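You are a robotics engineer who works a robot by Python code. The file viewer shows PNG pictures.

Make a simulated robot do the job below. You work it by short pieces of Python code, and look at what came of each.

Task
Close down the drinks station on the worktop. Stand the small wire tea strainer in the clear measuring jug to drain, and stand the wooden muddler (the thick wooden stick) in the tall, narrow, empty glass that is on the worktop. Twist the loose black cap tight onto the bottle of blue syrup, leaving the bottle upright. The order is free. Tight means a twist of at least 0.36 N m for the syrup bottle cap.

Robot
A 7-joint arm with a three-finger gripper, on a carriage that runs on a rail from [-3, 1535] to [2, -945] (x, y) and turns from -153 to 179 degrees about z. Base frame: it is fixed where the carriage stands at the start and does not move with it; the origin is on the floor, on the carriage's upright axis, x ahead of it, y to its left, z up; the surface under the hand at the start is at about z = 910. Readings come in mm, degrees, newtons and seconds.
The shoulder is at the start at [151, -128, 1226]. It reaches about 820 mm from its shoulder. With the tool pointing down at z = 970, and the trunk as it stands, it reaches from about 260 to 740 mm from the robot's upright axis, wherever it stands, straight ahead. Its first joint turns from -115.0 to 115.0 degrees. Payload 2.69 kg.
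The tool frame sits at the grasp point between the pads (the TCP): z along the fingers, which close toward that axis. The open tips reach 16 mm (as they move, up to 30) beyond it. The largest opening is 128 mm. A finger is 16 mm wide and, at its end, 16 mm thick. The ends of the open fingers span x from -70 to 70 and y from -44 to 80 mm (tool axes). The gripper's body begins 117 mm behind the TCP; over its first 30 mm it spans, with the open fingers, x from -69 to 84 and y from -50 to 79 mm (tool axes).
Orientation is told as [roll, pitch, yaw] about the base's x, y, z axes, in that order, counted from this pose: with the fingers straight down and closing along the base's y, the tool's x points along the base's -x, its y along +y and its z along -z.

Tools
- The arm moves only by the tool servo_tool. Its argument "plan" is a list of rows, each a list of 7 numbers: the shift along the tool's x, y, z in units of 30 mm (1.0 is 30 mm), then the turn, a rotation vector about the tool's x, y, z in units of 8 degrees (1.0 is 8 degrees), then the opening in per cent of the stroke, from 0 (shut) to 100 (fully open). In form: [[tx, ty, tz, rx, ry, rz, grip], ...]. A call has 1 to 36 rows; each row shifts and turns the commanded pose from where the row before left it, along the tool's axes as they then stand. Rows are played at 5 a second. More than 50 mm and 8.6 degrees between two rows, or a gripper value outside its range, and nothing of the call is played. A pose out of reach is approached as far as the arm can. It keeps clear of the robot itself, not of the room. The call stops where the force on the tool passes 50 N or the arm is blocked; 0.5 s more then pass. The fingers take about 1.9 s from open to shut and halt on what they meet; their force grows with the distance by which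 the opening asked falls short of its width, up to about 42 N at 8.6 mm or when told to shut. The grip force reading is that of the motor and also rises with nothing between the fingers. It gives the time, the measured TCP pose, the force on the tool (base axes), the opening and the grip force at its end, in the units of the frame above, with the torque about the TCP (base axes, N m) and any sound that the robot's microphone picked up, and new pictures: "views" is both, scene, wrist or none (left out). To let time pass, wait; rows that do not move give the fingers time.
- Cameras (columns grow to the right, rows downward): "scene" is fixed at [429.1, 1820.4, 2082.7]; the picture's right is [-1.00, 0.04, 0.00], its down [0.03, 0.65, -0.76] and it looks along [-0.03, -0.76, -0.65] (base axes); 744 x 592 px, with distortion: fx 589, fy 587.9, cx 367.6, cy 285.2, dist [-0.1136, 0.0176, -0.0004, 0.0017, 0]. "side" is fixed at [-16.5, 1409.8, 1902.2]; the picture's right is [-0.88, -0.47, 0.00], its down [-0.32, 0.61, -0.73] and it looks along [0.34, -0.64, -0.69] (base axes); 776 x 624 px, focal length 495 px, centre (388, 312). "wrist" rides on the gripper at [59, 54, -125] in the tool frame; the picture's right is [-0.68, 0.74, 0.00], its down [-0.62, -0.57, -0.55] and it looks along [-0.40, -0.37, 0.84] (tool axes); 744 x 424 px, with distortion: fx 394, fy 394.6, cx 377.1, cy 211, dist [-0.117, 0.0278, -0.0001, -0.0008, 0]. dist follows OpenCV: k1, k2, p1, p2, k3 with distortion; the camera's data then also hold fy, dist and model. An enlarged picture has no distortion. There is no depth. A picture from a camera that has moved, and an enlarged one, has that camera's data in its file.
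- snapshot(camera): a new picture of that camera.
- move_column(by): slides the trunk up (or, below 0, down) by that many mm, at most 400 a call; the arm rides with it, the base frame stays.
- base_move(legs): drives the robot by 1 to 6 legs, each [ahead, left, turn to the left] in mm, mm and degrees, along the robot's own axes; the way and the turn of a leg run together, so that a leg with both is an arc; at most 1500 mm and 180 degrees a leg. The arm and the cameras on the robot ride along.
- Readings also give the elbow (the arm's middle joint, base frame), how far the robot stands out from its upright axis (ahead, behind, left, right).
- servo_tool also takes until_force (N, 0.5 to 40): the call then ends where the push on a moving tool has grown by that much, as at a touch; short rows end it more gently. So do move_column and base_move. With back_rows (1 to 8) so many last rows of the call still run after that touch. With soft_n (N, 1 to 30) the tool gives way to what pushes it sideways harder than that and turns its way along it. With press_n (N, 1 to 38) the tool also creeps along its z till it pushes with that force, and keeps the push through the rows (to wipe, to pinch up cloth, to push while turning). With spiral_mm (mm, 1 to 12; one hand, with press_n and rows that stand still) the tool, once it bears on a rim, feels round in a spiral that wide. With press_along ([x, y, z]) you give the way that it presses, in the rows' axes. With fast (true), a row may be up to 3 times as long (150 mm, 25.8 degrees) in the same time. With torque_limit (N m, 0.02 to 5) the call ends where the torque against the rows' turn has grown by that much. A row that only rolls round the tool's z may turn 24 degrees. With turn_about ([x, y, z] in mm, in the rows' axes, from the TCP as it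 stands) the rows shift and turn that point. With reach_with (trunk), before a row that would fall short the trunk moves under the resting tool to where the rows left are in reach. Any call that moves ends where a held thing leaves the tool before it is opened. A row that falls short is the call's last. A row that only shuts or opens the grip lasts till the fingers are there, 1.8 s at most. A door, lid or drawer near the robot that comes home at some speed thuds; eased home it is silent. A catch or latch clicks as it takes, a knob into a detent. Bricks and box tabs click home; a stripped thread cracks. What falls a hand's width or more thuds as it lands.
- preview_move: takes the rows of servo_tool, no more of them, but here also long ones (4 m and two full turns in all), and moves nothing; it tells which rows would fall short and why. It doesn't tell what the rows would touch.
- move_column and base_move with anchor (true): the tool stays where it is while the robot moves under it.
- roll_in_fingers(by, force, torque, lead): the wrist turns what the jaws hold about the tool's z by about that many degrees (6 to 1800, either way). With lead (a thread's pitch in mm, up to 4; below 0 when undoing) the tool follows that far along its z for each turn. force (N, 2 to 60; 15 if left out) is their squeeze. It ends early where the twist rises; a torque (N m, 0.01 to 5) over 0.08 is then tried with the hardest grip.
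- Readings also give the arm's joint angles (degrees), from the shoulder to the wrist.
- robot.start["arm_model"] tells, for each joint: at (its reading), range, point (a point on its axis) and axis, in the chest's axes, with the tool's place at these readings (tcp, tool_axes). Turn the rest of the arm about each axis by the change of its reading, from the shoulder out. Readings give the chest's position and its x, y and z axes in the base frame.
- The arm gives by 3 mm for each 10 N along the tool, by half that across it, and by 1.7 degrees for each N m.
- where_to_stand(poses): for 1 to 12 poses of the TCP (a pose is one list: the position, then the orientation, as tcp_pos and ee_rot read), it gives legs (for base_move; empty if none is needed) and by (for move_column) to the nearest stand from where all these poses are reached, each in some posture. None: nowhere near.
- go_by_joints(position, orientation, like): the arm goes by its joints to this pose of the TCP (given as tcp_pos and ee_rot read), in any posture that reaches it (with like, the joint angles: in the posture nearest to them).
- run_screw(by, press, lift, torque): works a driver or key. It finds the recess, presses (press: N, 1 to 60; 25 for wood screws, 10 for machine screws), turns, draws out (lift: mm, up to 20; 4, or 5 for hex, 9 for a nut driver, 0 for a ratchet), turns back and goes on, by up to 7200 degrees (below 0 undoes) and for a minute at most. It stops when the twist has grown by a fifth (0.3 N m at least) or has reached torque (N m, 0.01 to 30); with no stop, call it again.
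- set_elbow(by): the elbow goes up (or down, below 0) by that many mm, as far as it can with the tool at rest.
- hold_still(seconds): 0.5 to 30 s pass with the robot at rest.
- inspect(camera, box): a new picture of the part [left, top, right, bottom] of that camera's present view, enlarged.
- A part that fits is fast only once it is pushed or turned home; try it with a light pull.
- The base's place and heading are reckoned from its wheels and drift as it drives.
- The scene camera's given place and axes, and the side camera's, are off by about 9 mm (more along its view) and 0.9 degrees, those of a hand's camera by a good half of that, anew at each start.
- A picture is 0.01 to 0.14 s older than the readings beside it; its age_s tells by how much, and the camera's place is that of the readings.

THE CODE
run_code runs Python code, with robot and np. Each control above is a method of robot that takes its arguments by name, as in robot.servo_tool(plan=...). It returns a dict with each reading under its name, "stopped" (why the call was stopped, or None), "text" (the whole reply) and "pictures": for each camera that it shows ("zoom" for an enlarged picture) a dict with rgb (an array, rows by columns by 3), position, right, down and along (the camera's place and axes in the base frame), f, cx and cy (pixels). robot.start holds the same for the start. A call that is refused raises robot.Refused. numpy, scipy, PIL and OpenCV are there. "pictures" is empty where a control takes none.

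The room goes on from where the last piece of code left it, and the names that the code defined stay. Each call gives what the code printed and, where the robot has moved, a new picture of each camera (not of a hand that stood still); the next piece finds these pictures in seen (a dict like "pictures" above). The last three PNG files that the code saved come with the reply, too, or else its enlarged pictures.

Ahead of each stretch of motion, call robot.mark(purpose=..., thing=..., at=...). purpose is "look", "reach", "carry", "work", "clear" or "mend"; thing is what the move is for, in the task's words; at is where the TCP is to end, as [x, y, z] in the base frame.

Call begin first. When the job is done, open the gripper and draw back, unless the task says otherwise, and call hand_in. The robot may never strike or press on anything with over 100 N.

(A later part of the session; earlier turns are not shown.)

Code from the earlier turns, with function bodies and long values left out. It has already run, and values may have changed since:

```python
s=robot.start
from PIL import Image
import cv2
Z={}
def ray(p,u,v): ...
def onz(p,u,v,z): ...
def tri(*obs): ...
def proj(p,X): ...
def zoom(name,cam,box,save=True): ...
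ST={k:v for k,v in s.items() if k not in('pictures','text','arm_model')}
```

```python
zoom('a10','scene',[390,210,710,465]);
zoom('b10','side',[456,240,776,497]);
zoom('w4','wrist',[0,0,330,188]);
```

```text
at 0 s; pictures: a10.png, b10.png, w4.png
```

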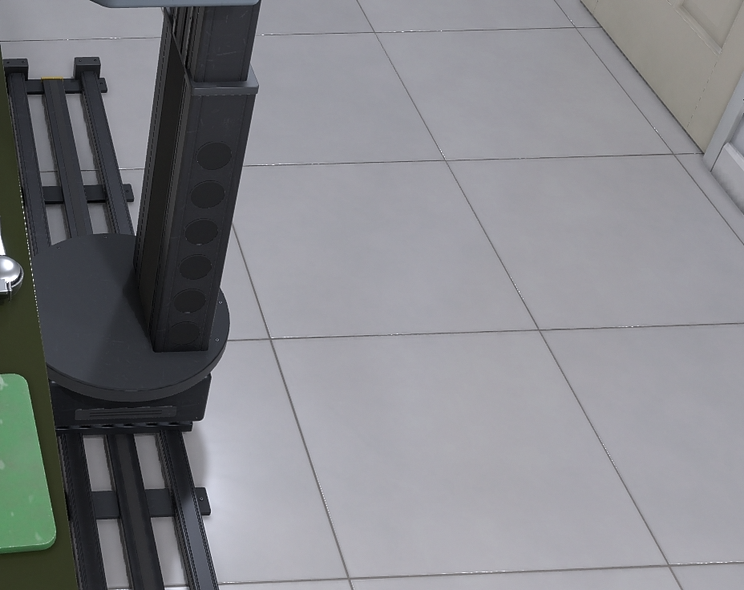

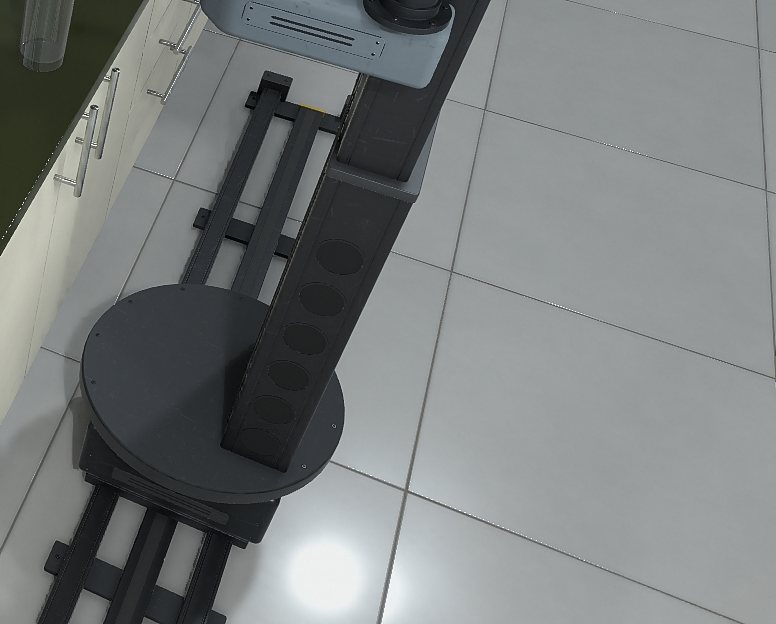

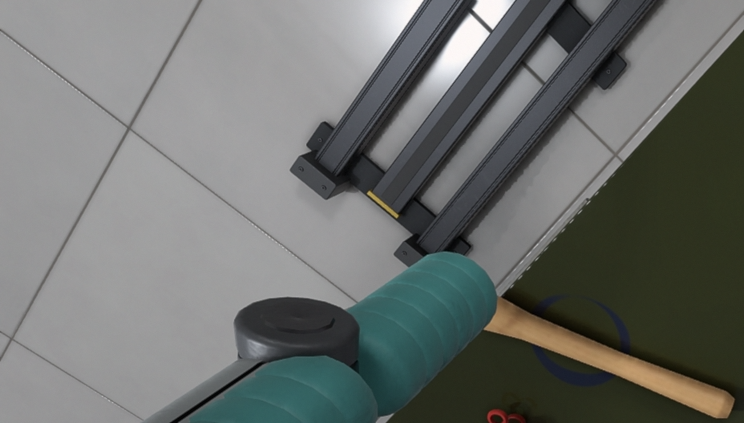

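```python
from scipy.spatial.transform import Rotation as Rot
from scipy.optimize import least_squares
R0=np.diag([-1.,1,-1])
def Rtool(rpy): return Rot.from_euler('xyz',rpy,degrees=True).as_matrix()@R0
def rpy_of(R): return Rot.from_matrix(R@R0).as_euler('xyz',degrees=True)
CAL={'scene':np.zeros(6),'side':np.zeros(6),'wrist':np.zeros(6)}
def cor(p,cal=None):
    c=(cal or CAL)[p['cam']]
    M=np.stack([p['right'],p['down'],p['along']],1)
    M2=M@Rot.from_rotvec(np.radians(c[3:])).as_matrix()
    q=dict(p); q['position']=np.array(p['position'])+M@c[:3]
    q['right'],q['down'],q['along']=M2.T
    return q
def C(n): return cor(Z[n])
P={} # name: (obs list, prior)
def add(n,obs,prior=None,sig=1.5): P[n]=(obs,prior,sig)
fl=([None,None,0],[0,0,2])
add('F1',[('a10',271,339),('b10',406,490)],fl)
add('F4',[('a10',375,32),('b10',767,190)],fl)
add('G2',[('b10',485,110),('w4',130,128)],fl)
add('H1',[('b10',175,179),('w4',616,155)],fl)
add('F2',[('a10',540,329)],fl);add('F3',[('a10',445,159)],fl);add('F5',[('a10',349,579)],fl);add('F6',[('a10',668,566)],fl);add('G1',[('b10',452,271)],fl);add('G3',[('w4',12,339)],fl)
add('yellow',[('a10',52,78),('b10',312,107),('w4',383,204)])
add('strim',[('a1',411,277),('b1',367,303)],sig=2)
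add('glasstop',[('a4',404,128),('b4',506,174)])
add('glassbot',[('a4',403,405),('b4',459,482)],sig=2)
add('tumb',[('a4',146,330),('b4',158,309)])
add('soda',[('a3',323,62),('b3',226,41),('w3',437,311)])
add('jig',[('a3',170,271),('b3',68,243),('w1',706,211)])
add('pivot',[('a3',428,102),('b3',535,154),('w1',135,331)])
add('ring',[('a3',453,127),('b3',554,188),('w1',125,301)])
add('spoon',[('a3',473,435),('b3',343,513),('w3',170,131)],sig=2.5)
add('btop',[('a5',320.5,72),('b5',290,62)])
add('tray',[('a5',12,188),('b5',343,41)])
add('d1',[('a9',506,244),('b9',594,328)]);add('d2',[('a9',558,238.5),('b9',640,351)]);add('d3',[('a9',556.5,365),('b9',532,488)]);add('d4',[('a9',502.5,371),('b9',483.5,463.5)])
add('H',[('a9',122,393),('b9',183,277)])
add('cap',[('a6',375.5,276),('b6',379,301)],([None,None,932],[0,0,6]))
add('knob1',[('a8',461,127),('b8',650,167),('w2',72,323)],sig=2.5)
add('knob2',[('a8',357,128),('b8',532,146),('w2',165,363)],sig=2.5)
add('knob3',[('a8',252,130),('b8',417,126),('w2',248,397)],sig=2.5)
add('hobc',[('a8',544,346),('b8',581,416),('w2',255,59)],sig=3)
add('fA',[('a8',587,174),('b7',281,593)],([322.5,-208.7,1322.9],[1.5,1.5,1.5]))
add('fB',[('a7',477,542),('b7',481,540)],([260.2,-316.7,1322.9],[1.5,1.5,1.5]))
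add('fC',[('a7',239,544),('b7',213,494)],([384.8,-316.7,1322.9],[1.5,1.5,1.5]))
add('sttip',[('a1',127,280),('b1',152,223)],([None,None,912],[0,0,4]),sig=4)
grid={'F1':(0,0),'F2':(-1,0),'F3':(-1,-1),'F4':(-1,-2),'F5':(0,1),'F6':(-1,1),'G1':(0,-1),'G2':(0,-2),'G3':(0,-3),'H1':(1,-1)}
def BA(verbose=True):
    names=list(P)
    X0=[]
    for n in names:
        obs,pr,sg=P[n]
        if len(obs)>1: X0.append(tri(*[(C(a),u,v) for a,u,v in obs])[0])
        else: X0.append(onz(C(obs[0][0]),obs[0][1],obs[0][2],pr[0][2]))
    x0=np.concatenate([CAL['scene'],CAL['side'],CAL['wrist'],[-330,0,600,0],np.ravel(X0)])
    pics=sorted({o[0] for n in names for o in P[n][0]})
    def res(x,rep=False):
        cal={'scene':x[:6],'side':x[6:12],'wrist':x[12:18]}; g=x[18:22]; X=x[22:].reshape(-1,3)
        r=[x[:6]/[6,6,10,.6,.6,.6],x[6:12]/[6,6,10,.6,.6,.6],x[12:18]/[3,3,5,.35,.35,.35]]
        Q={a:cor(Z[a],cal) for a in pics}
        for n,Xi in zip(names,X):
            obs,pr,sg=P[n];e=[]
            for a,u,v in obs:
                d=proj(Q[a],Xi)[0]-[u,v]; r.append(d/sg); e.append(round(float(np.hypot(*d)),1))
            if pr:
                r.append(np.array([(Xi[i]-pr[0][i])/pr[1][i] for i in range(3) if pr[0][i] is not None]))
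            if n in grid:
                a=np.radians(g[3]);i,j=grid[n]
                r.append((Xi[:2]-g[:2]-g[2]*np.array([i*np.cos(a)-j*np.sin(a),i*np.sin(a)+j*np.cos(a)]))/0.5)
            if rep: print(n,Xi.round(1),e)
        D=dict(zip(names,X))
        r.append((D['glasstop'][:2]-D['glassbot'][:2])/1.)
        r.append(np.array([D[k][2]-D['d1'][2] for k in('d2','d3','d4','H')])/0.7)
        return np.concatenate(r)
    o=least_squares(res,x0,x_scale='jac')
    x=o.x
    CAL.update({'scene':x[:6],'side':x[6:12],'wrist':x[12:18]})
    cov=np.linalg.inv(o.jac.T@o.jac); sd=np.sqrt(np.diag(cov))
    print(CAL,x[18:22],o.cost,len(o.fun)-len(x)); print(sd[:18])
    if verbose: res(x,True)
    return dict(zip(names,x[22:].reshape(-1,3)))
PT=BA()
```

```text
{'scene': array([ 0.3 , -2.5 ,  2.88,  1.09,  0.54,  0.12]), 'side': array([-2.71, -4.14,  3.9 , -0.17,  0.15, -0.13]), 'wrist': array([ 6.31,  4.54, -2.25, -0.52,  0.25, -0.58])} [-375.13 -125.34  602.77    0.1 ] 16.71011675415874 87
[4.32 3.56 5.56 0.09 0.11 0.15 3.63 3.24 4.63 0.12 0.11 0.15 1.78 1.67 2.86 0.16 0.13 0.16]
F1 [-375.1 -125.4    0.3] [0.9, 0.7]
F4 [ -975.9 -1331.9    -0.1] [0.4, 0.7]
G2 [ -373.1 -1330.9    -0.7] [0.7, 0.6]
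H1 [ 228.7 -727.1    0.3] [0.9, 0.7]
F2 [-977.9 -126.4    0.5] [1.0]
F3 [-976.9 -729.2    0.3] [0.9]
F5 [-376.1  477.5   -0.2] [0.4]
F6 [-978.9  476.4   -0.6] [1.1]
G1 [-374.1 -728.1    0.1] [0.5]
G3 [ -372.1 -1933.6    -0.4] [0.5]
yellow [    1.6 -1099.7    28.1] [0.7, 0.8, 0.5]
strim [609.9 156.  944.2] [0.3, 0.2]
glasstop [ 339.5  146.6 1058.8] [0.2, 0.1]
glassbot [339.4 146.7 922.4] [0.4, 0.2]
tumb [446.3 197.1 997. ] [0.5, 0.4]
soda [ 395.5 -246.4 1142.6] [0.5, 0.6, 0.7]
jig [ 470.2 -332.3  996.9] [0.5, 1.8, 1.5]
pivot [ 331.9 -642.7  937.8] [0.4, 0.6, 0.4]
ring [ 318.2 -640.3  924. ] [0.5, 0.6, 1.0]
spoon [ 322.5 -308.2  916. ] [2.7, 2.1, 0.4]
btop [ 519.1 1024.  1183.6] [0.6, 0.5]
tray [686.1 874.6 940.1] [0.2, 0.2]
d1 [ 626.3 1183.7  929.4] [0.5, 0.4]
d2 [ 602.7 1182.2  929.4] [0.1, 0.1]
d3 [ 598.2 1242.1  929.4] [0.1, 0.1]
d4 [ 622.  1243.9  929.4] [0.3, 0.2]
H [ 789.8 1246.   929.5] [0.5, 0.5]
cap [ 347.9 1218.6  930.4] [0.5, 0.4]
knob1 [  405.1 -1373.5   941.8] [0.6, 0.8, 1.6]
knob2 [  524.8 -1366.5   944.7] [0.3, 0.4, 0.2]
knob3 [  644.4 -1364.    944.9] [0.2, 0.7, 0.8]
hobc [ 332.5 -843.3  910.7] [2.1, 0.9, 1.1]
fA [ 321.8 -208.9 1322.9] [0.5, 0.5]
fB [ 259.4 -316.8 1322.5] [1.2, 1.1]
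fC [ 384.4 -316.7 1322.7] [0.3, 0.2]
sttip [735.8 104.7 911.6] [1.0, 0.8]
at 0 s; pictures: none, as the robot has not moved
```

```python
def T(*o): return tri(*[(C(a),u,v) for a,u,v in o])
def width(n,X,px):
    p=C(n); d=np.array(X)-p['position']; return px*(d@p['along'])/p['f']
print('mud handle end',T(('a3',238,258),('w1',447,285)))
print('mud head end',T(('a3',588,183),('b3',662,281)))
for n,u,v in [('w1',447,285),('w1',300,231),('w1',165,175),('a3',520,196),('a3',420,219),('b3',580,279),('b3',300,269),('b3',662,281),('a3',588,183)]:
    print(n,u,v,onz(C(n),u,v,924))
print('dia head',width('b3',[250,-530,925],60),width('a3',[250,-530,925],54),'neck',width('b3',[310,-500,925],42),'handle',width('b3',[380,-470,925],48),width('w1',[420,-450,925],42))
print('glass outer',width('a4',PT['glasstop'],157),width('b4',PT['glasstop'],181))
jt,_=T(('a2',334,203),('b2',335,182)); jb,_2=T(('a2',371,472),('b2',333,476))
print('jug',jt,_,jb,_2,width('a2',jt,264),width('b2',jt,270),width('a2',jb,203),width('b2',jb,207))
print('strainer rim',width('a1',PT['strim'],170),width('b1',PT['strim'],183))
print('hook',T(('a1',513,275),('b1',443,333)))
print('handle root near',T(('a1',329,291),('b1',290,290)),'far',T(('a1',349,266),('b1',329,273)))
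print('handle kink near',T(('a1',298,286),('b1',274,278)),'far',T(('a1',305,271),('b1',298,268)))
print('handle end near',T(('a1',133,287),('b1',148,233)),'far',T(('a1',148,269),('b1',176,220)))
for n,u,v in [('a2',155,588),('a2',318,5),('b2',2,580),('b2',650,2),('b9',2,235)]: print('wall',onz(C(n),u,v,910))
for n,u,v in [('a3',540,20),('a3',620,585),('a4',612,585),('a6',744,240)]: print('edge',onz(C(n),u,v,910))
print('bowl',T(('a8',336,477),('b8',218,490),('wrist0',377,216)),width('a8',[540,-480,960],162))
print('cap dia',width('a6',PT['cap'],139),'neck',width('a5',PT['btop'],70),'body',width('a5',[519,1024,1000],190))
print('shaker',T(('a8',139,218),('b8',126,165),('w2',663,352)))
```

```text
mud handle end (array([ 437.1, -491.5,  923.1]), [0.0, 0.0])
mud head end (array([ 248.5, -574.4,  921.9]), [0.1, 0.1])
w1 447 285 [ 436.86 -491.07  924.  ]
w1 300 231 [ 357.27 -527.69  924.  ]
w1 165 175 [ 286.11 -556.24  924.  ]
a3 520 196 [ 286.14 -555.69  924.  ]
a3 420 219 [ 340.51 -530.76  924.  ]
b3 580 279 [ 282.93 -553.86  924.  ]
b3 300 269 [ 403.47 -500.25  924.  ]
b3 662 281 [ 248.   -570.41  924.  ]
a3 588 183 [ 248.86 -569.72  924.  ]
dia head 28.166229843423363 28.59626653262806 neck 19.725880514422734 handle 22.59267975060347 23.56679467580877
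glass outer 63.68866702209848 63.917328647377566
jug [ 801.4 -142.8 1055.2] [0.0, 0.0] [ 803.5 -146.4  911.2] [0.5, 0.5] 120.06575394268009 117.11993513461086 96.34736303995832 94.73711103331168
strainer rim 70.5264343852088 71.65021711591142
hook (array([565.6, 179.3, 959.4]), [0.5, 0.5])
handle root near (array([644.3, 155.5, 938.3]), [0.3, 0.3]) far (array([637.4, 135.1, 936.5]), [0.2, 0.2])
handle kink near (array([658.7, 141.8, 931.4]), [0.1, 0.1]) far (array([657.6, 123.2, 925.9]), [0.2, 0.2])
handle end near (array([732. , 114.5, 913.9]), [0.1, 0.1]) far (array([727.3,  99.1, 912.7]), [0.0, 0.0])
wall [891.08 -50.69 910.  ]
wall [ 890.98 -652.55  910.  ]
wall [890.73   2.1  910.  ]
wall [ 889.66 -679.24  910.  ]
wall [ 889.33 1265.57  910.  ]
edge [ 260.5 -808.8  910. ]
edge [ 259.59 -173.33  910.  ]
edge [259.36 260.51 910.  ]
edge [ 256.66 1203.14  910.  ]
bowl (array([ 530.8, -458.2,  960.5]), [1.0, 4.8, 3.8]) 144.75175460529434
cap dia 32.78652796198348 neck 26.973310269483413 body 80.43159152722981
shaker (array([ 700.7, -630.5, 1130.5]), [0.5, 0.7, 1.2])
at 0 s; pictures: none, as the robot has not moved
```

```python
def totool(X,st=None):
    st=st or ST
    return Rtool(st['ee_rot']).T@(np.array(X)-np.array(st['tcp_pos']))
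for nm,o in dict(Bk1=(('a7',502,385),('b7',549,357)),Bk2=(('a7',498,469),('b7',522,457)),Ck1=(('a7',215,387),('b7',222,306)),Ck2=(('a7',218,471),('b7',205,405)),Ak1=(('a7',371,462),('b7',313,405)),Ak2=(('a7',370,545),('b7',294,508)),Abase=(('a7',367,322),('b7',364,241)),camtop=(('a7',502,251),('b7',534,177)),cambot=(('a7',500,319),('b7',530,262)),box=(('a7',257,307),('b7',243,205))).items():
    X,e=T(*o); t=totool(X); print(nm,t,np.hypot(*t[:2]).round(1),e)
AM=s['arm_model']
def fk(q,allj=False):
    R=np.eye(3);t=np.zeros(3);pts=[]
    for i in range(7):
        a=np.array(AM['axis'][i]);a/=np.linalg.norm(a);p=np.array(AM['point'][i])
        pts.append(R@p+t)
        Ri=Rot.from_rotvec(a*np.radians(q[i]-AM['at'][i])).as_matrix()
        t=t+R@(p-Ri@p);R=R@Ri
    pos=R@np.array(AM['tcp'])+t; Rt=R@np.array(AM['tool_axes']).T
    return (pos,Rt,pts) if allj else (pos,Rt)
print(fk([0,0,0,0,0,0,0],True))
print(fk([0,0,45,45,0,0,0],True))
```

```text
Bk1 [ 74.11 -33.89 -64.03] 81.5 [0.2, 0.2]
Bk2 [ 73.04 -32.96 -22.03] 80.1 [0.3, 0.3]
Ck1 [-72.79 -33.19 -64.99] 80.0 [0.0, 0.0]
Ck2 [-72.06 -31.76 -23.08] 78.7 [0.0, 0.0]
Ak1 [  0.92  84.11 -65.75] 84.1 [0.3, 0.3]
Ak2 [  0.84  79.74 -22.96] 79.7 [0.4, 0.4]
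Abase [   0.61   46.71 -120.52] 46.7 [0.3, 0.3]
camtop [  64.97   55.67 -155.19] 85.6 [0.0, 0.0]
cambot [  67.     30.5  -116.73] 73.6 [0.7, 0.7]
box [ -52.88   45.92 -127.61] 70.0 [0.0, 0.0]
(array([216.9 ,  -0.04, 800.35]), array([[ 1., -0., -0.],
       [ 0.,  1., -0.],
       [ 0.,  0.,  1.]]), [array([  60.,    0., -100.]), array([217.04,   0.02, -20.  ]), array([217.04,   0.02,  -0.  ]), array([252.05,  -0.02, 287.22]), array([216.94,   0.  , 361.86]), array([216.97,   0.01, 520.35]), array([216.96,  -0.02, 590.35])])
(array([958.02,  -0.11, 213.49]), array([[ 0.,  0.,  1.],
       [ 0.,  1., -0.],
       [-1.,  0.,  0.]]), [array([  60.,    0., -100.]), array([217.04,   0.02, -20.  ]), array([217.04,   0.02,  -0.  ]), array([444.89,  -0.04, 178.34]), array([519.53,  -0.03, 213.45]), array([678.02,  -0.03, 213.42]), array([748.02,  -0.07, 213.43])])
at 0 s; pictures: none, as the robot has not moved
```

```python
from scipy.interpolate import PchipInterpolator, CubicSpline
from scipy.spatial.transform import RotationSpline
def upd(r,show=True):
    global ST,LAST
    LAST=r
    ST.update({k:v for k,v in r.items() if k not in('pictures','text','arm_model')})
    if show: print(r['text'])
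    return r
def cur(): return np.array(ST['tcp_pos'],float),Rtool(ST['ee_rot'])
GRIP=100.
def path(wps,start=None,vmm=40,vdeg=7.5,ease=True,n=None):
    """smooth path through waypoints [(pos,R)], returns list of poses"""
    p0,R_0=start or cur()
    ps=[p0]+[np.array(w[0],float) for w in wps]; Rs=[R_0]+[w[1] for w in wps]
    d=[max(np.linalg.norm(ps[i+1]-ps[i])/vmm,np.degrees(Rot.from_matrix(Rs[i].T@Rs[i+1]).magnitude())/vdeg,1e-3) for i in range(len(wps))]
    t=np.concatenate([[0],np.cumsum(d)])
    fp=PchipInterpolator(t,np.array(ps))
    rv=[np.zeros(3)]
    for R in Rs[1:]: rv.append(Rot.from_matrix(R@R_0.T).as_rotvec())
    fr=PchipInterpolator(t,np.array(rv))
    tt=np.linspace(0,t[-1],600);pp=fp(tt);rr=Rot.from_rotvec(fr(tt))
    ds=np.maximum(np.linalg.norm(np.diff(pp,axis=0),axis=1)/vmm,np.degrees((rr[1:]*rr[:-1].inv()).magnitude())/vdeg)+1e-9
    S=np.concatenate([[0],np.cumsum(ds)])
    N=n or max(1,int(np.ceil(S[-1])))
    while True:
        w=np.ones(N)
        if ease: w=np.minimum(1,np.minimum(np.arange(1,N+1),np.arange(N,0,-1))/3.)
        if n or w.sum()>=S[-1]: break
        N+=1
    ts=np.interp(np.cumsum(w)/w.sum()*S[-1],S,tt)
    return [(fp(x),Rot.from_rotvec(fr(x)).as_matrix()@R_0) for x in ts]
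def rows_of(poses,grip,start=None):
    p,R=start or cur(); out=[]
    g=np.broadcast_to(grip,len(poses))
    for (q,Q),gi in zip(poses,g):
        out.append([*(R.T@(q-p)/30),*(np.degrees(Rot.from_matrix(R.T@Q).as_rotvec())/8),float(gi)]); p,R=q,Q
    return [[float(x) for x in r] for r in out]
def Raz(az,pitch,R): # turn R about the horizontal axis across azimuth az so that -z goes toward az
    a=np.radians(az); ax=np.array([np.sin(a),-np.cos(a),0])
    return Rot.from_rotvec(ax*np.radians(pitch)).as_matrix()@R
Rg=Rtool([0,0,-22])
print(Raz(-22,90,Rg))
ps=[(np.array([692,117,1000.]),Rg),(np.array([692,117,938.]),Rg),(np.array([692,110,1050.]),Rg),(np.array([790,-140,1220.]),Raz(-22,90,Rg)),(np.array([800,-143,1090.]),Raz(-22,95,Rg))]
r=robot.preview_move(plan=rows_of(ps,42)); print(r)
```

```text
[[-0.    0.37  0.93]
 [ 0.    0.93 -0.37]
 [-1.    0.   -0.  ]]
{'stopped': None, 'text': 'every row is in reach', 'every row is in reach': '', 'pictures': {}}
at 0 s; pictures: scene, wrist, side
```

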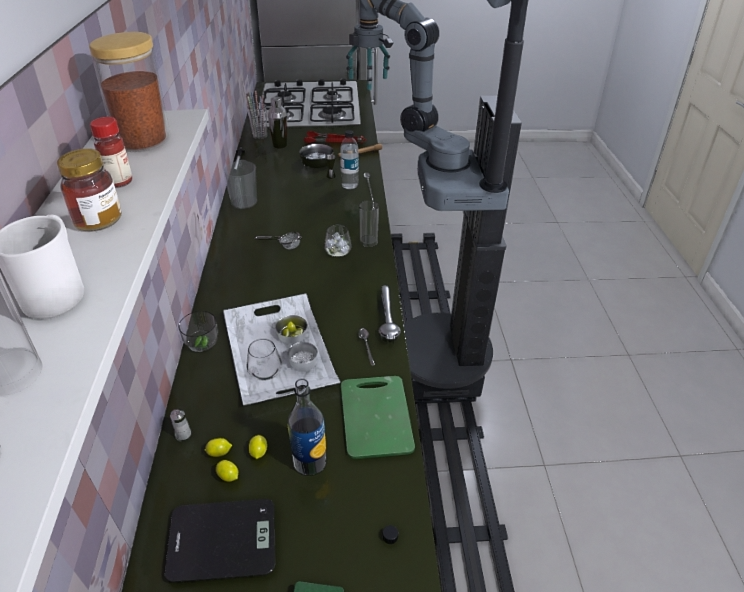

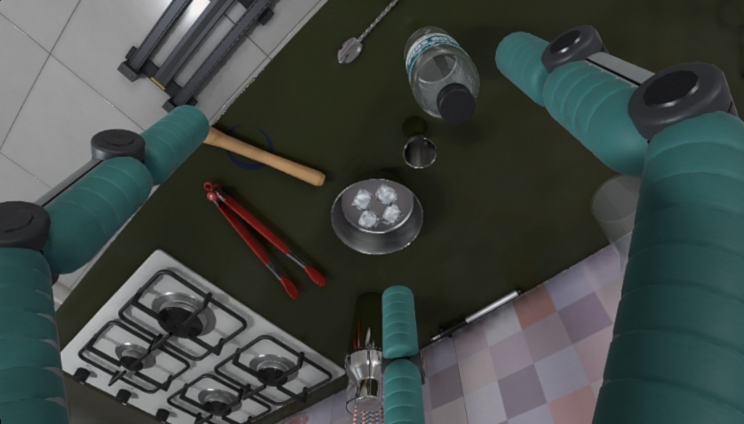

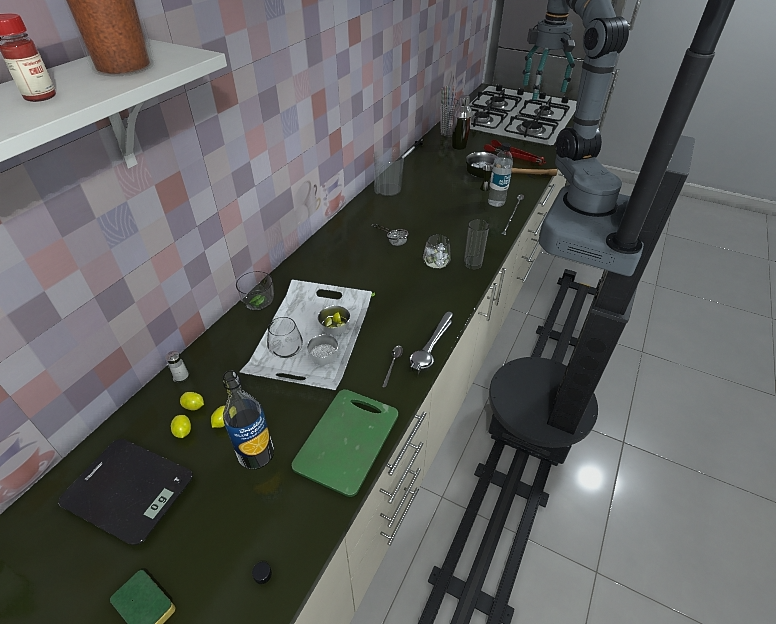

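```python
def go(wps,grip=None,vmm=40,vdeg=7.5,ease=True,show=True,gfrac=(0,1),tail=0,**kw):
    global GRIP
    poses=path(wps,vmm=vmm,vdeg=vdeg,ease=ease)
    poses+= [poses[-1]]*tail
    g1=GRIP if grip is None else grip
    f=np.clip((np.arange(1,len(poses)+1)/len(poses)-gfrac[0])/(gfrac[1]-gfrac[0]),0,1)
    rows=rows_of(poses,GRIP+(g1-GRIP)*f)
    assert len(rows)<=36,len(rows)
    r=upd(robot.servo_tool(plan=rows,**kw),show); GRIP=g1
    print('rows',len(rows),'err',cur()[0]-poses[-1][0],np.degrees(Rot.from_matrix(cur()[1]@poses[-1][1].T).as_rotvec()))
    return r
robot.mark(purpose='reach',thing='small wire tea strainer',at=[693,116,940])
go([([655,75,1075],Rtool([0,0,-20])),([693,116,985],Rg)],grip=42,gfrac=(0,.7),vmm=45)
zoom('w5','wrist',[0,0,744,424]);zoom('a11','scene',[215,175,315,255]);zoom('b11','side',[330,170,430,250]);
```

```text
t: 4.0
tcp_pos: [693.2, 116.7, 985.9]
ee_rot: [0.0, -0.1, -22.1]
ft_force: [-0.5, -0.5, 0.1]
ft_torque: [0.01, 0.0, 0.05]
gripper_width: 53.3
grasp_force: 0.1
joint angles: [-4.3, -8.1, 61.3, 59.2, -19.3, 69.8, 15.2]
elbow: [478.9, 70.2, 1353.5]
joints allow a turn about the tool's z of: [170.0, -190.0]
trunk travel left (down, up): [-863.0, 127.0]
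robot x, y, heading: [-3.1, -0.6, 0.0]
stands out: [765.0, 218.0, 1745.0, 1156.0]
chest position: [-0.1, 0.2, 1246.8]
chest axes: [[1.0, 0.0, 0.0002], [0.0, 1.0, 0.0001], [-0.0002, -0.0001, 1.0]]
rows 17 err [0.2 0.7 0.9] [-0.04 -0.09 -0.1 ]
at 4 s; pictures: scene, wrist, side, w5.png, a11.png, b11.png
```

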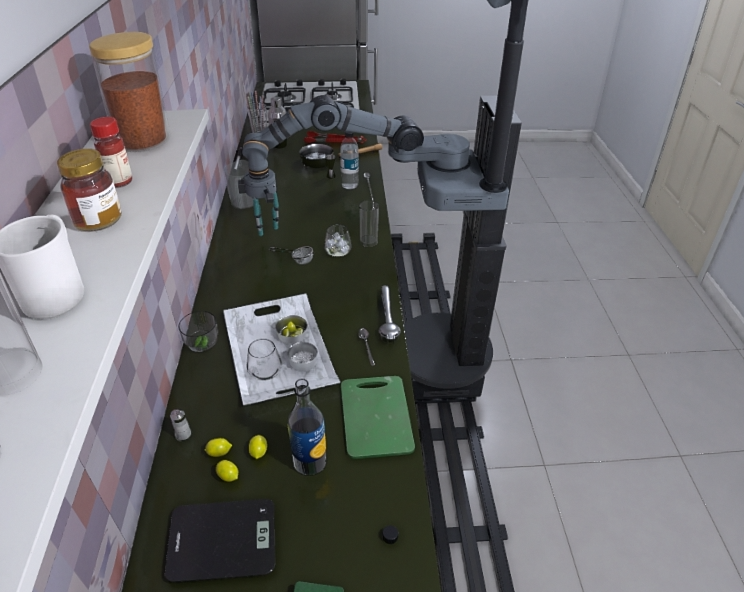

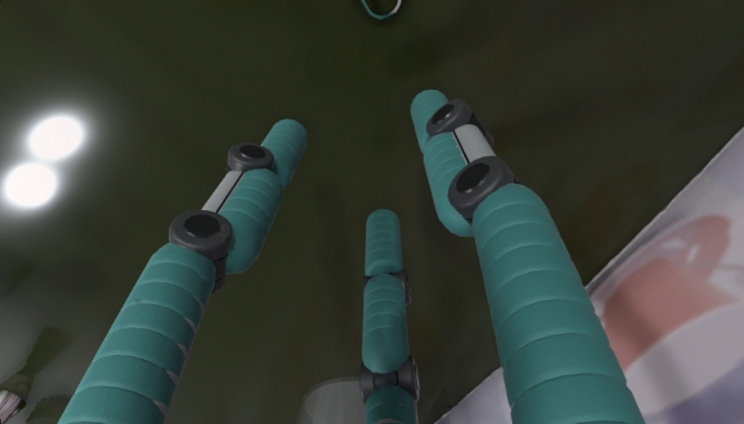

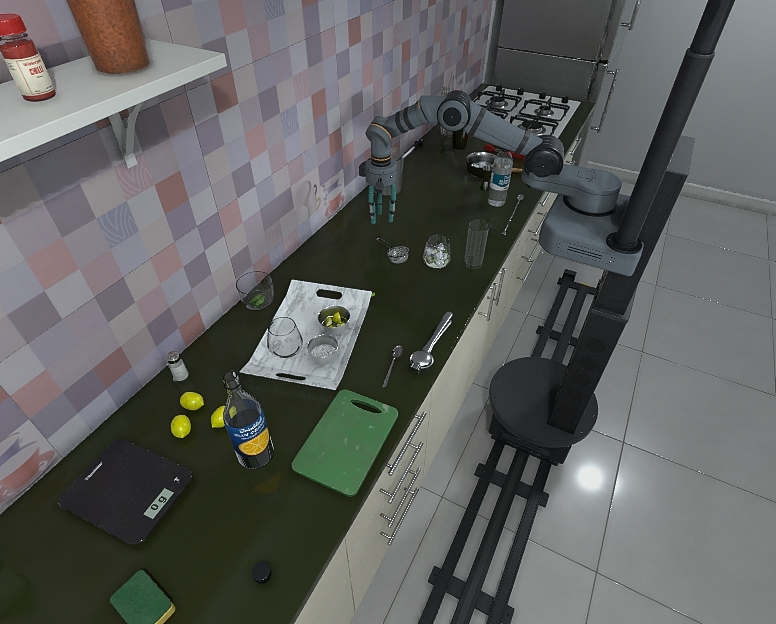

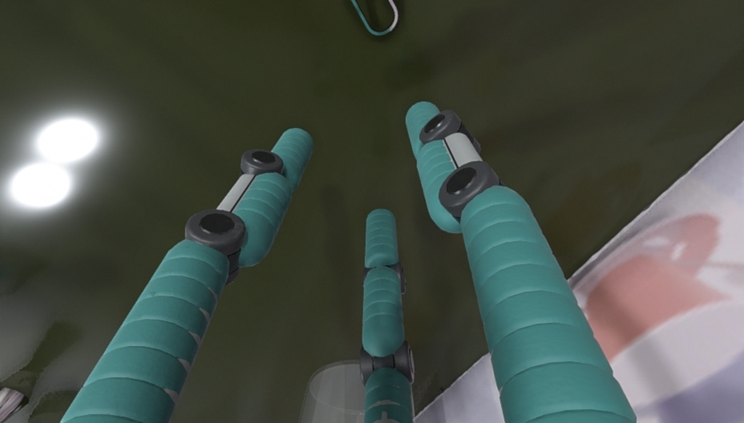

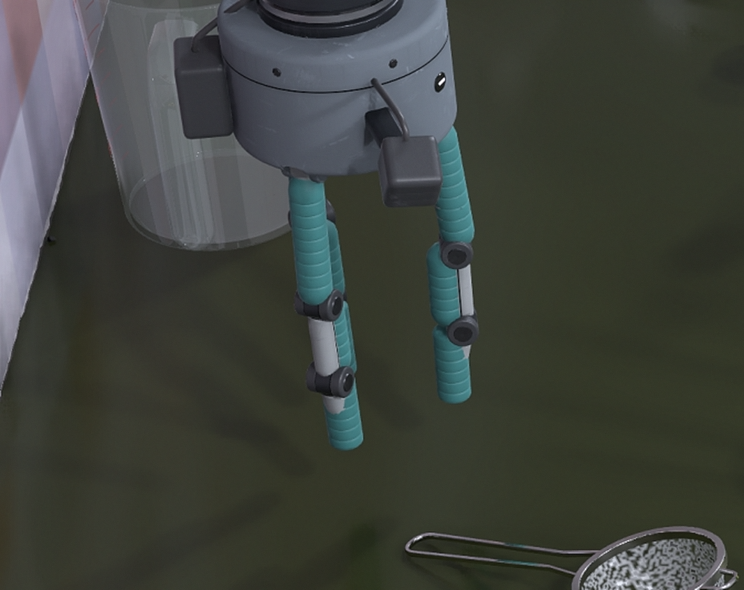

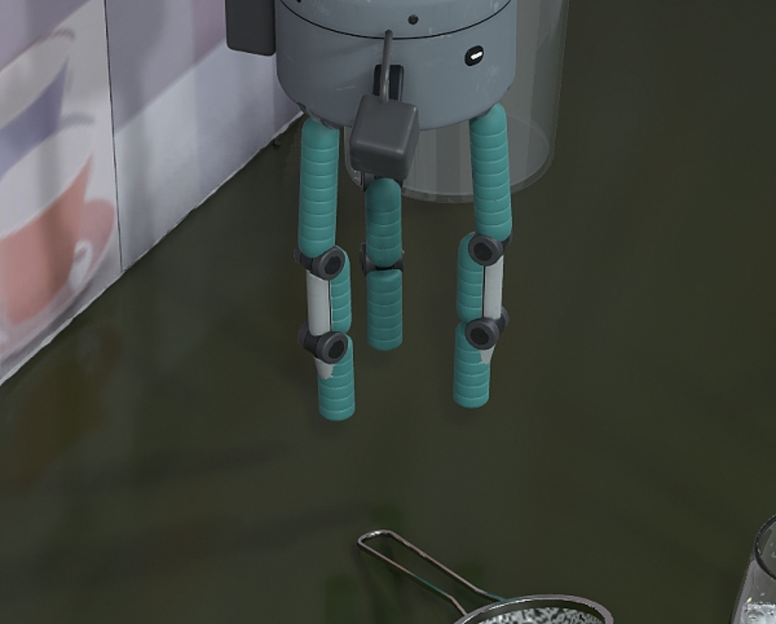

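```python
zoom('a12','scene',[255,222,335,286]);zoom('b12','side',[358,215,438,279]);zoom('w6','wrist',[300,0,460,91]);
for c in ('scene','side'):
    d=np.abs(seen[c]['rgb'].astype(int)-s['pictures'][c]['rgb'].astype(int)).max(2)
    n,lab,st,cen=cv2.connectedComponentsWithStats(cv2.dilate((cv2.blur(d.astype(np.uint8),(3,3))>25).astype(np.uint8),np.ones((5,5),np.uint8)))
    print(c,st[1:])
```

```text
scene [[  236     0   215   241 15573]
 [  204   134    11    11   105]
 [  371   143    12     7    78]
 [  217   152     8    12    82]
 [  325   153     6     6    36]
 [  340   152    17     9   141]
 [  420   185     6     6    36]
 [  204   189     7    16   104]
 [  277   230    39    37   917]
 [  176   321     7     6    42]
 [  240   388     6     6    35]]
side [[  434     0   198   198 13114]
 [  558    30    20    64   756]
 [  540    47    11    12   113]
 [  529    69    14    33   311]
 [  356    94    73   134  4250]
 [  541   109     7     6    42]
 [  340   124     7     5    35]
 [  340   131     5     6    30]
 [  502   157     6     5    30]
 [  343   159     5     6    30]
 [  483   163     7     9    61]
 [  336   168    10    12   102]
 [  384   227    27    39   919]
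 [  374   235     7     7    48]
 [  608   259     5     5    25]
 [  243   294     7     7    49]
 [  390   352     7     6    41]]
at 4 s; pictures: a12.png, b12.png, w6.png
```

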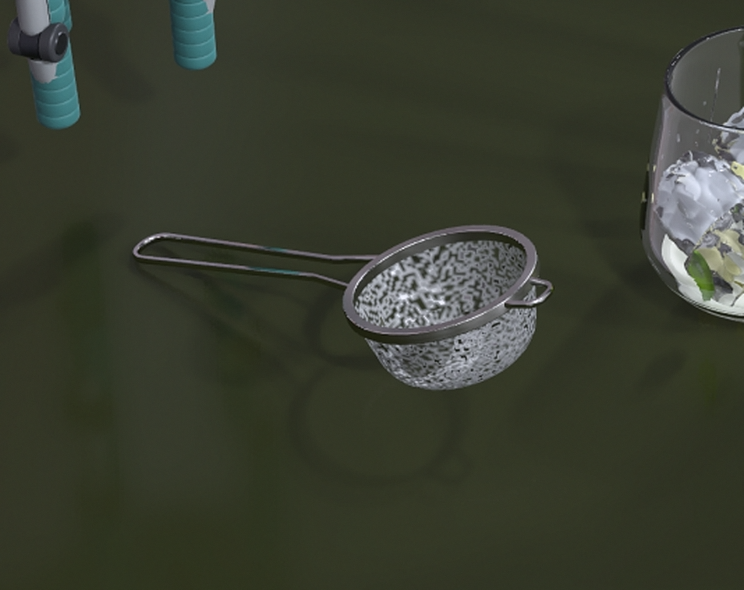

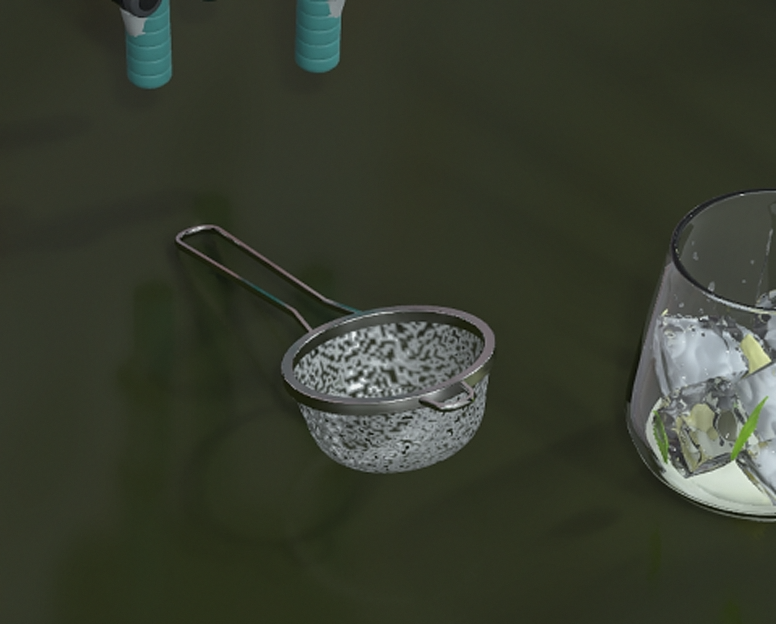

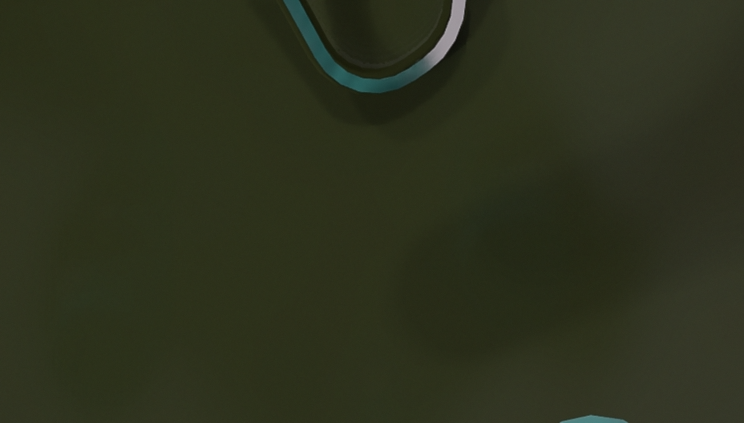

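```python
def tobase(t,st=None):
    st=st or ST
    return Rtool(st['ee_rot'])@np.array(t,float)+np.array(st['tcp_pos'])
for nm,o in dict(A=(('a11',347,441),('b11',337,411),('w5',424,117)),B=(('a11',454,395),('b11',471,399),('w5',295,143)),C=(('b11',385,341),('w5',380,220)),
   Bk1=(('a11',457,256),('b11',485,250),('w5',213,228)),Bk2=(('a11',463,332),('b11',481,334),('w5',260,160)),Ak1=(('a11',337,304),('b11',331,265),('w5',461,182)),Ak2=(('a11',347,380),('b11',335,348),('w5',436,124))).items():
    X,e=T(*o); t=totool(X); print(nm,t,np.hypot(*t[:2]).round(1),e, totool(T(*o[:2])[0]))
print('tip',T(('a12',141,242),('b12',190,229),('w6',410,76)),T(('a12',141,242),('b12',190,229)))
print('rim',T(('a12',440,281),('b12',388,353)))
print('hook',T(('a12',546,297),('b12',459,406)))
print('kink',T(('a12',316,275),('b12',295,311)),T(('a12',334,257),('b12',329,302)))
print('root',T(('a12',348,286),('b12',311,331)),T(('a12',374,259),('b12',361,313)))
```

```text
A [-0.11 36.55 30.1 ] 36.5 [1.2, 1.1, 2.2] [ 1.24 36.43 29.9 ]
B [ 29.21 -17.77  31.95] 34.2 [0.3, 0.3, 0.2] [ 30.09 -16.94  31.25]
C [-33.71 -18.56  33.36] 38.5 [0.8, 0.8] [-33.71 -18.56  33.36]
Bk1 [ 39.81 -16.31 -48.87] 43.0 [0.5, 0.5, 0.6] [ 41.06 -14.55 -49.77]
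Bk2 [ 39.56 -14.45  -7.77] 42.1 [0.4, 0.2, 0.2] [ 40.58 -13.25  -8.77]
Ak1 [  8.66  44.15 -51.52] 45.0 [1.3, 1.1, 1.8] [ 11.38  46.07 -52.82]
Ak2 [ 8.53 43.37 -9.71] 44.2 [1.1, 1.0, 1.8] [  9.94  43.66 -10.12]
tip (array([679.7, 170.2, 911.9]), [1.0, 0.5, 1.2]) (array([678.5, 171.9, 913.3]), [0.3, 0.3])
rim (array([563. , 244.9, 945.8]), [0.4, 0.4])
hook (array([523.8, 271.1, 955.9]), [0.2, 0.2])
kink (array([609.3, 223.2, 933.7]), [0.0, 0.0]) (array([603.7, 208.8, 930.6]), [0.4, 0.4])
root (array([596.9, 235.2, 937.2]), [0.1, 0.1]) (array([588.8, 213.9, 933.7]), [0.2, 0.2])
at 4 s; pictures: none, as the robot has not moved
```

```python
def tips(st=None,e=29.8):
    st=st or ST; r=st['gripper_width']/2+8
    return [tobase([r*np.cos(a),r*np.sin(a),e],st) for a in np.radians([90,-30,210])]
tA,tB,tC=tips()
add('gA',[('a11',347,441),('b11',337,411),('w5',424,117)],(list(tA),[.7,.7,.8]),2)
add('gB',[('a11',454,395),('b11',471,399),('w5',295,143)],(list(tB),[.7,.7,.8]),2)
add('gC',[('b11',385,341),('w5',380,220)],(list(tC),[.7,.7,.8]),2)
add('gBk1',[('a11',457,256),('b11',485,250),('w5',213,228)]);add('gBk2',[('a11',463,332),('b11',481,334),('w5',260,160)])
add('gAk1',[('a11',337,304),('b11',331,265),('w5',461,182)]);add('gAk2',[('a11',347,380),('b11',335,348),('w5',436,124)])
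add('sttip2',[('a12',141,242),('b12',190,229),('w6',410,76)],([None,None,911.5],[0,0,3]),4)
add('strim2',[('a12',440,281),('b12',388,353)])
PT=BA()
```

```text
{'scene': array([-1.65, -3.01,  5.73,  1.1 ,  0.56,  0.23]), 'side': array([-3.5 , -4.19,  6.53, -0.11,  0.18, -0.01]), 'wrist': array([ 4.44,  4.02,  0.72, -0.64,  0.21, -0.45])} [-372.59 -125.51  602.51   -0.  ] 22.61985183368318 120
[3.66 3.11 3.3  0.09 0.1  0.07 3.17 2.89 2.67 0.1  0.1  0.07 0.61 0.68 1.23 0.13 0.11 0.1 ]
F1 [-372.6 -125.5    0.2] [1.1, 0.5]
F4 [ -975.2 -1330.5    -0.5] [0.5, 0.9]
G2 [ -372.5 -1330.5    -0.9] [0.8, 1.1]
H1 [ 229.9 -728.1    0.6] [1.0, 1.2]
F2 [-975.1 -125.5    0.4] [0.9]
F3 [-975.1 -728.     0.2] [0.7]
F5 [-372.6  477.    -0.1] [0.5]
F6 [-975.   477.    -0.7] [1.2]
G1 [-372.6 -728.     0.1] [0.6]
G3 [ -372.6 -1933.     -0.5] [0.6]
yellow [    2.  -1101.6    27.2] [0.7, 0.7, 0.4]
strim [610.4 154.4 944.5] [0.2, 0.2]
glasstop [ 340.1  145.3 1058.5] [0.2, 0.2]
glassbot [340.1 145.4 922.3] [0.3, 0.3]
tumb [446.9 195.6 997. ] [0.5, 0.4]
soda [ 395.2 -249.  1141.7] [0.5, 0.4, 0.1]
jig [ 470.1 -335.   996.2] [0.7, 2.5, 2.0]
pivot [ 331.3 -643.7  937.6] [0.4, 0.5, 0.4]
ring [ 317.7 -641.4  923.9] [0.4, 0.6, 1.0]
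spoon [ 322.7 -310.6  915.1] [2.5, 2.1, 0.2]
btop [ 520.7 1021.9 1183.5] [0.6, 0.5]
tray [687.6 872.4 940.6] [0.2, 0.2]
d1 [ 628.4 1181.3  929.8] [0.5, 0.4]
d2 [ 604.7 1179.8  929.8] [0.2, 0.1]
d3 [ 600.3 1239.6  929.7] [0.2, 0.1]
d4 [ 624.1 1241.4  929.8] [0.2, 0.2]
H [ 791.8 1243.2  930. ] [0.6, 0.7]
cap [ 350.3 1216.5  930.4] [0.4, 0.3]
knob1 [  403.1 -1372.8   942.3] [0.9, 0.8, 2.0]
knob2 [  522.8 -1367.4   944.9] [0.3, 0.4, 0.7]
knob3 [  642.6 -1366.2   944.9] [0.2, 1.0, 1.3]
hobc [ 331.6 -843.5  911. ] [2.0, 0.9, 1.0]
fA [ 321.3 -209.  1322.8] [0.6, 0.8]
fB [ 258.9 -316.9 1322.3] [1.4, 1.3]
fC [ 383.8 -316.9 1322.6] [0.4, 0.7]
sttip [736.3 102.6 911.8] [1.0, 0.9]
gA [706.6 148.9 956.2] [0.6, 0.5, 2.1]
gB [659.  111.8 956. ] [1.0, 0.7, 0.9]
gC [714.6  89.2 956.3] [0.3, 0.6]
gBk1 [ 649.6  118.  1036.5] [0.8, 0.6, 0.2]
gBk2 [650.8 118.8 995.3] [0.5, 0.3, 0.2]
gAk1 [ 701.2  159.5 1037.5] [1.3, 1.6, 0.3]
gAk2 [701.1 158.8 996.2] [1.0, 1.1, 0.6]
sttip2 [679.7 168.5 912.3] [1.5, 0.8, 0.1]
strim2 [563.8 243.  945.9] [1.3, 1.2]
at 4 s; pictures: none, as the robot has not moved
```

```python
def lineres(p,A,B,uv):
    a,b=proj(p,[A,B]); d=(b-a)/np.linalg.norm(b-a); w=np.array(uv)-a
    return d[0]*w[1]-d[1]*w[0]
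near=[('a12',150,258.5),('a12',230,266.5),('a12',310,274),('b12',182,245),('b12',240,279),('b12',290,308),('w6',459,5)]
far=[('a12',170,236),('a12',250,246.5),('a12',330,256.5),('b12',222,232),('b12',275,267),('b12',325,299),('w6',293,3),('w6',322,53)]
def sframe(x):
    az,sl,ro=np.radians(x[3:6]); u=np.array([-np.cos(az)*np.cos(sl),-np.sin(az)*np.cos(sl),np.sin(sl)]); v=np.array([-np.sin(az),np.cos(az),0]); v=Rot.from_rotvec(u*ro).apply(v)
    return x[:3],u,v
def rs(x):
    t,u,v=sframe(x); r=[]
    for L,sg in((near,1),(far,-1)):
        for n,a,b in L: r.append(lineres(C(n),t+u*10+sg*v*x[6],t+u*85+sg*v*x[7],(a,b))/(2 if n=='w6' else 1))
    r+=list((t-PT['sttip2'])/1.); r+=list((t+u*x[8]-PT['strim2'])/[1,1,3]); r.append(x[5]/2)
    return r
o=least_squares(rs,[680,169,912,-33,14,0,8,8,140]);print(o.x,o.fun)
stip,su,sv=sframe(o.x); SX=o.x
for d in (20,25,30,40,45,50,65): print(d,stip+su*d)
```

```text
[679.84 168.98 911.75 -32.57  14.11   3.06   7.16   6.03 141.91] [ 0.14  0.07 -0.5   1.27  0.7  -0.05 -0.63 -0.74 -0.04  0.17 -0.79  0.03 -0.04  0.11  0.49  0.15  0.5  -0.58  0.07  0.08  0.16  1.53]
20 [663.5  179.42 916.62]
25 [659.41 182.03 917.84]
30 [655.32 184.64 919.06]
40 [647.15 189.86 921.5 ]
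45 [643.06 192.47 922.72]
50 [638.98 195.08 923.94]
65 [626.72 202.91 927.6 ]
at 4 s; pictures: none, as the robot has not moved
```

```python
az=SX[3]
Rg=Raz(az,-12,Rtool([0,0,az]))
G=stip+48*su
def ext(r): return 30-60+np.sqrt(60**2-(r-34)**2)
def lowest(p,R,w):
    r=w/2+8; out=[]
    for a in np.radians([90,-30,210]):
        c=p+R@[r*np.cos(a),r*np.sin(a),ext(r)-3]; out.append(c[2]-5*np.hypot(*R[:2,2])-3)
    return np.array(out)
pg=G-Rg@[0,5.2,21.5]
print(Rg,pg,lowest(pg,Rg,25.3),lowest(pg,Rg,42))
Rj=Raz(az,65,Rtool([0,0,az]))
ps=[(pg+[0,0,25],Rg),(pg,Rg),(pg+[0,0,100],Rg),(np.array([815,-155,1230.]),Rj),(np.array([815,-155,1060.]),Rj)]
r=robot.preview_move(plan=rows_of(ps,42)); print(r['text'])
if r['text']=='every row is in reach':
    robot.mark(purpose='reach',thing='small wire tea strainer',at=[float(x) for x in pg.round()])
    go([(pg+[8,-10,38],Raz(az,-10,Rtool([0,0,az+2]))),(pg+[0,0,24],Rg)],grip=33,vmm=25,vdeg=5)
    zoom('w7','wrist',[220,0,520,171]);zoom('a13','scene',[245,212,325,276]);zoom('b13','side',[350,205,430,269]);
```

```text
[[-0.82  0.54 -0.18]
 [ 0.53  0.84  0.11]
 [ 0.21 -0.   -0.98]] [641.58 187.25 944.48] [915.5  919.22 911.78] [914.24 919.46 909.01]
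every row is in reach
t: 5.8
tcp_pos: [641.6, 186.5, 968.9]
ee_rot: [-0.2, 11.8, -32.7]
ft_force: [0.5, 1.0, 0.2]
ft_torque: [0.05, 0.02, 0.0]
gripper_width: 41.9
grasp_force: 0.0
joint angles: [-8.2, -7.6, 65.5, 55.5, -13.2, 79.5, 21.6]
elbow: [480.6, 99.3, 1333.2]
joints allow a turn about the tool's z of: [160.0, -190.0]
trunk travel left (down, up): [-863.0, 127.0]
robot x, y, heading: [-3.1, -0.6, 0.0]
stands out: [742.0, 219.0, 1745.0, 1156.0]
chest position: [0.2, 0.3, 1246.8]
chest axes: [[1.0, 0.0, -0.0001], [0.0, 1.0, 0.0], [0.0001, 0.0, 1.0]]
rows 6 err [ 0.02 -0.75  0.42] [-0.27 -0.06 -0.09]
at 6 s; pictures: scene, wrist, side, w7.png, a13.png, b13.png
```

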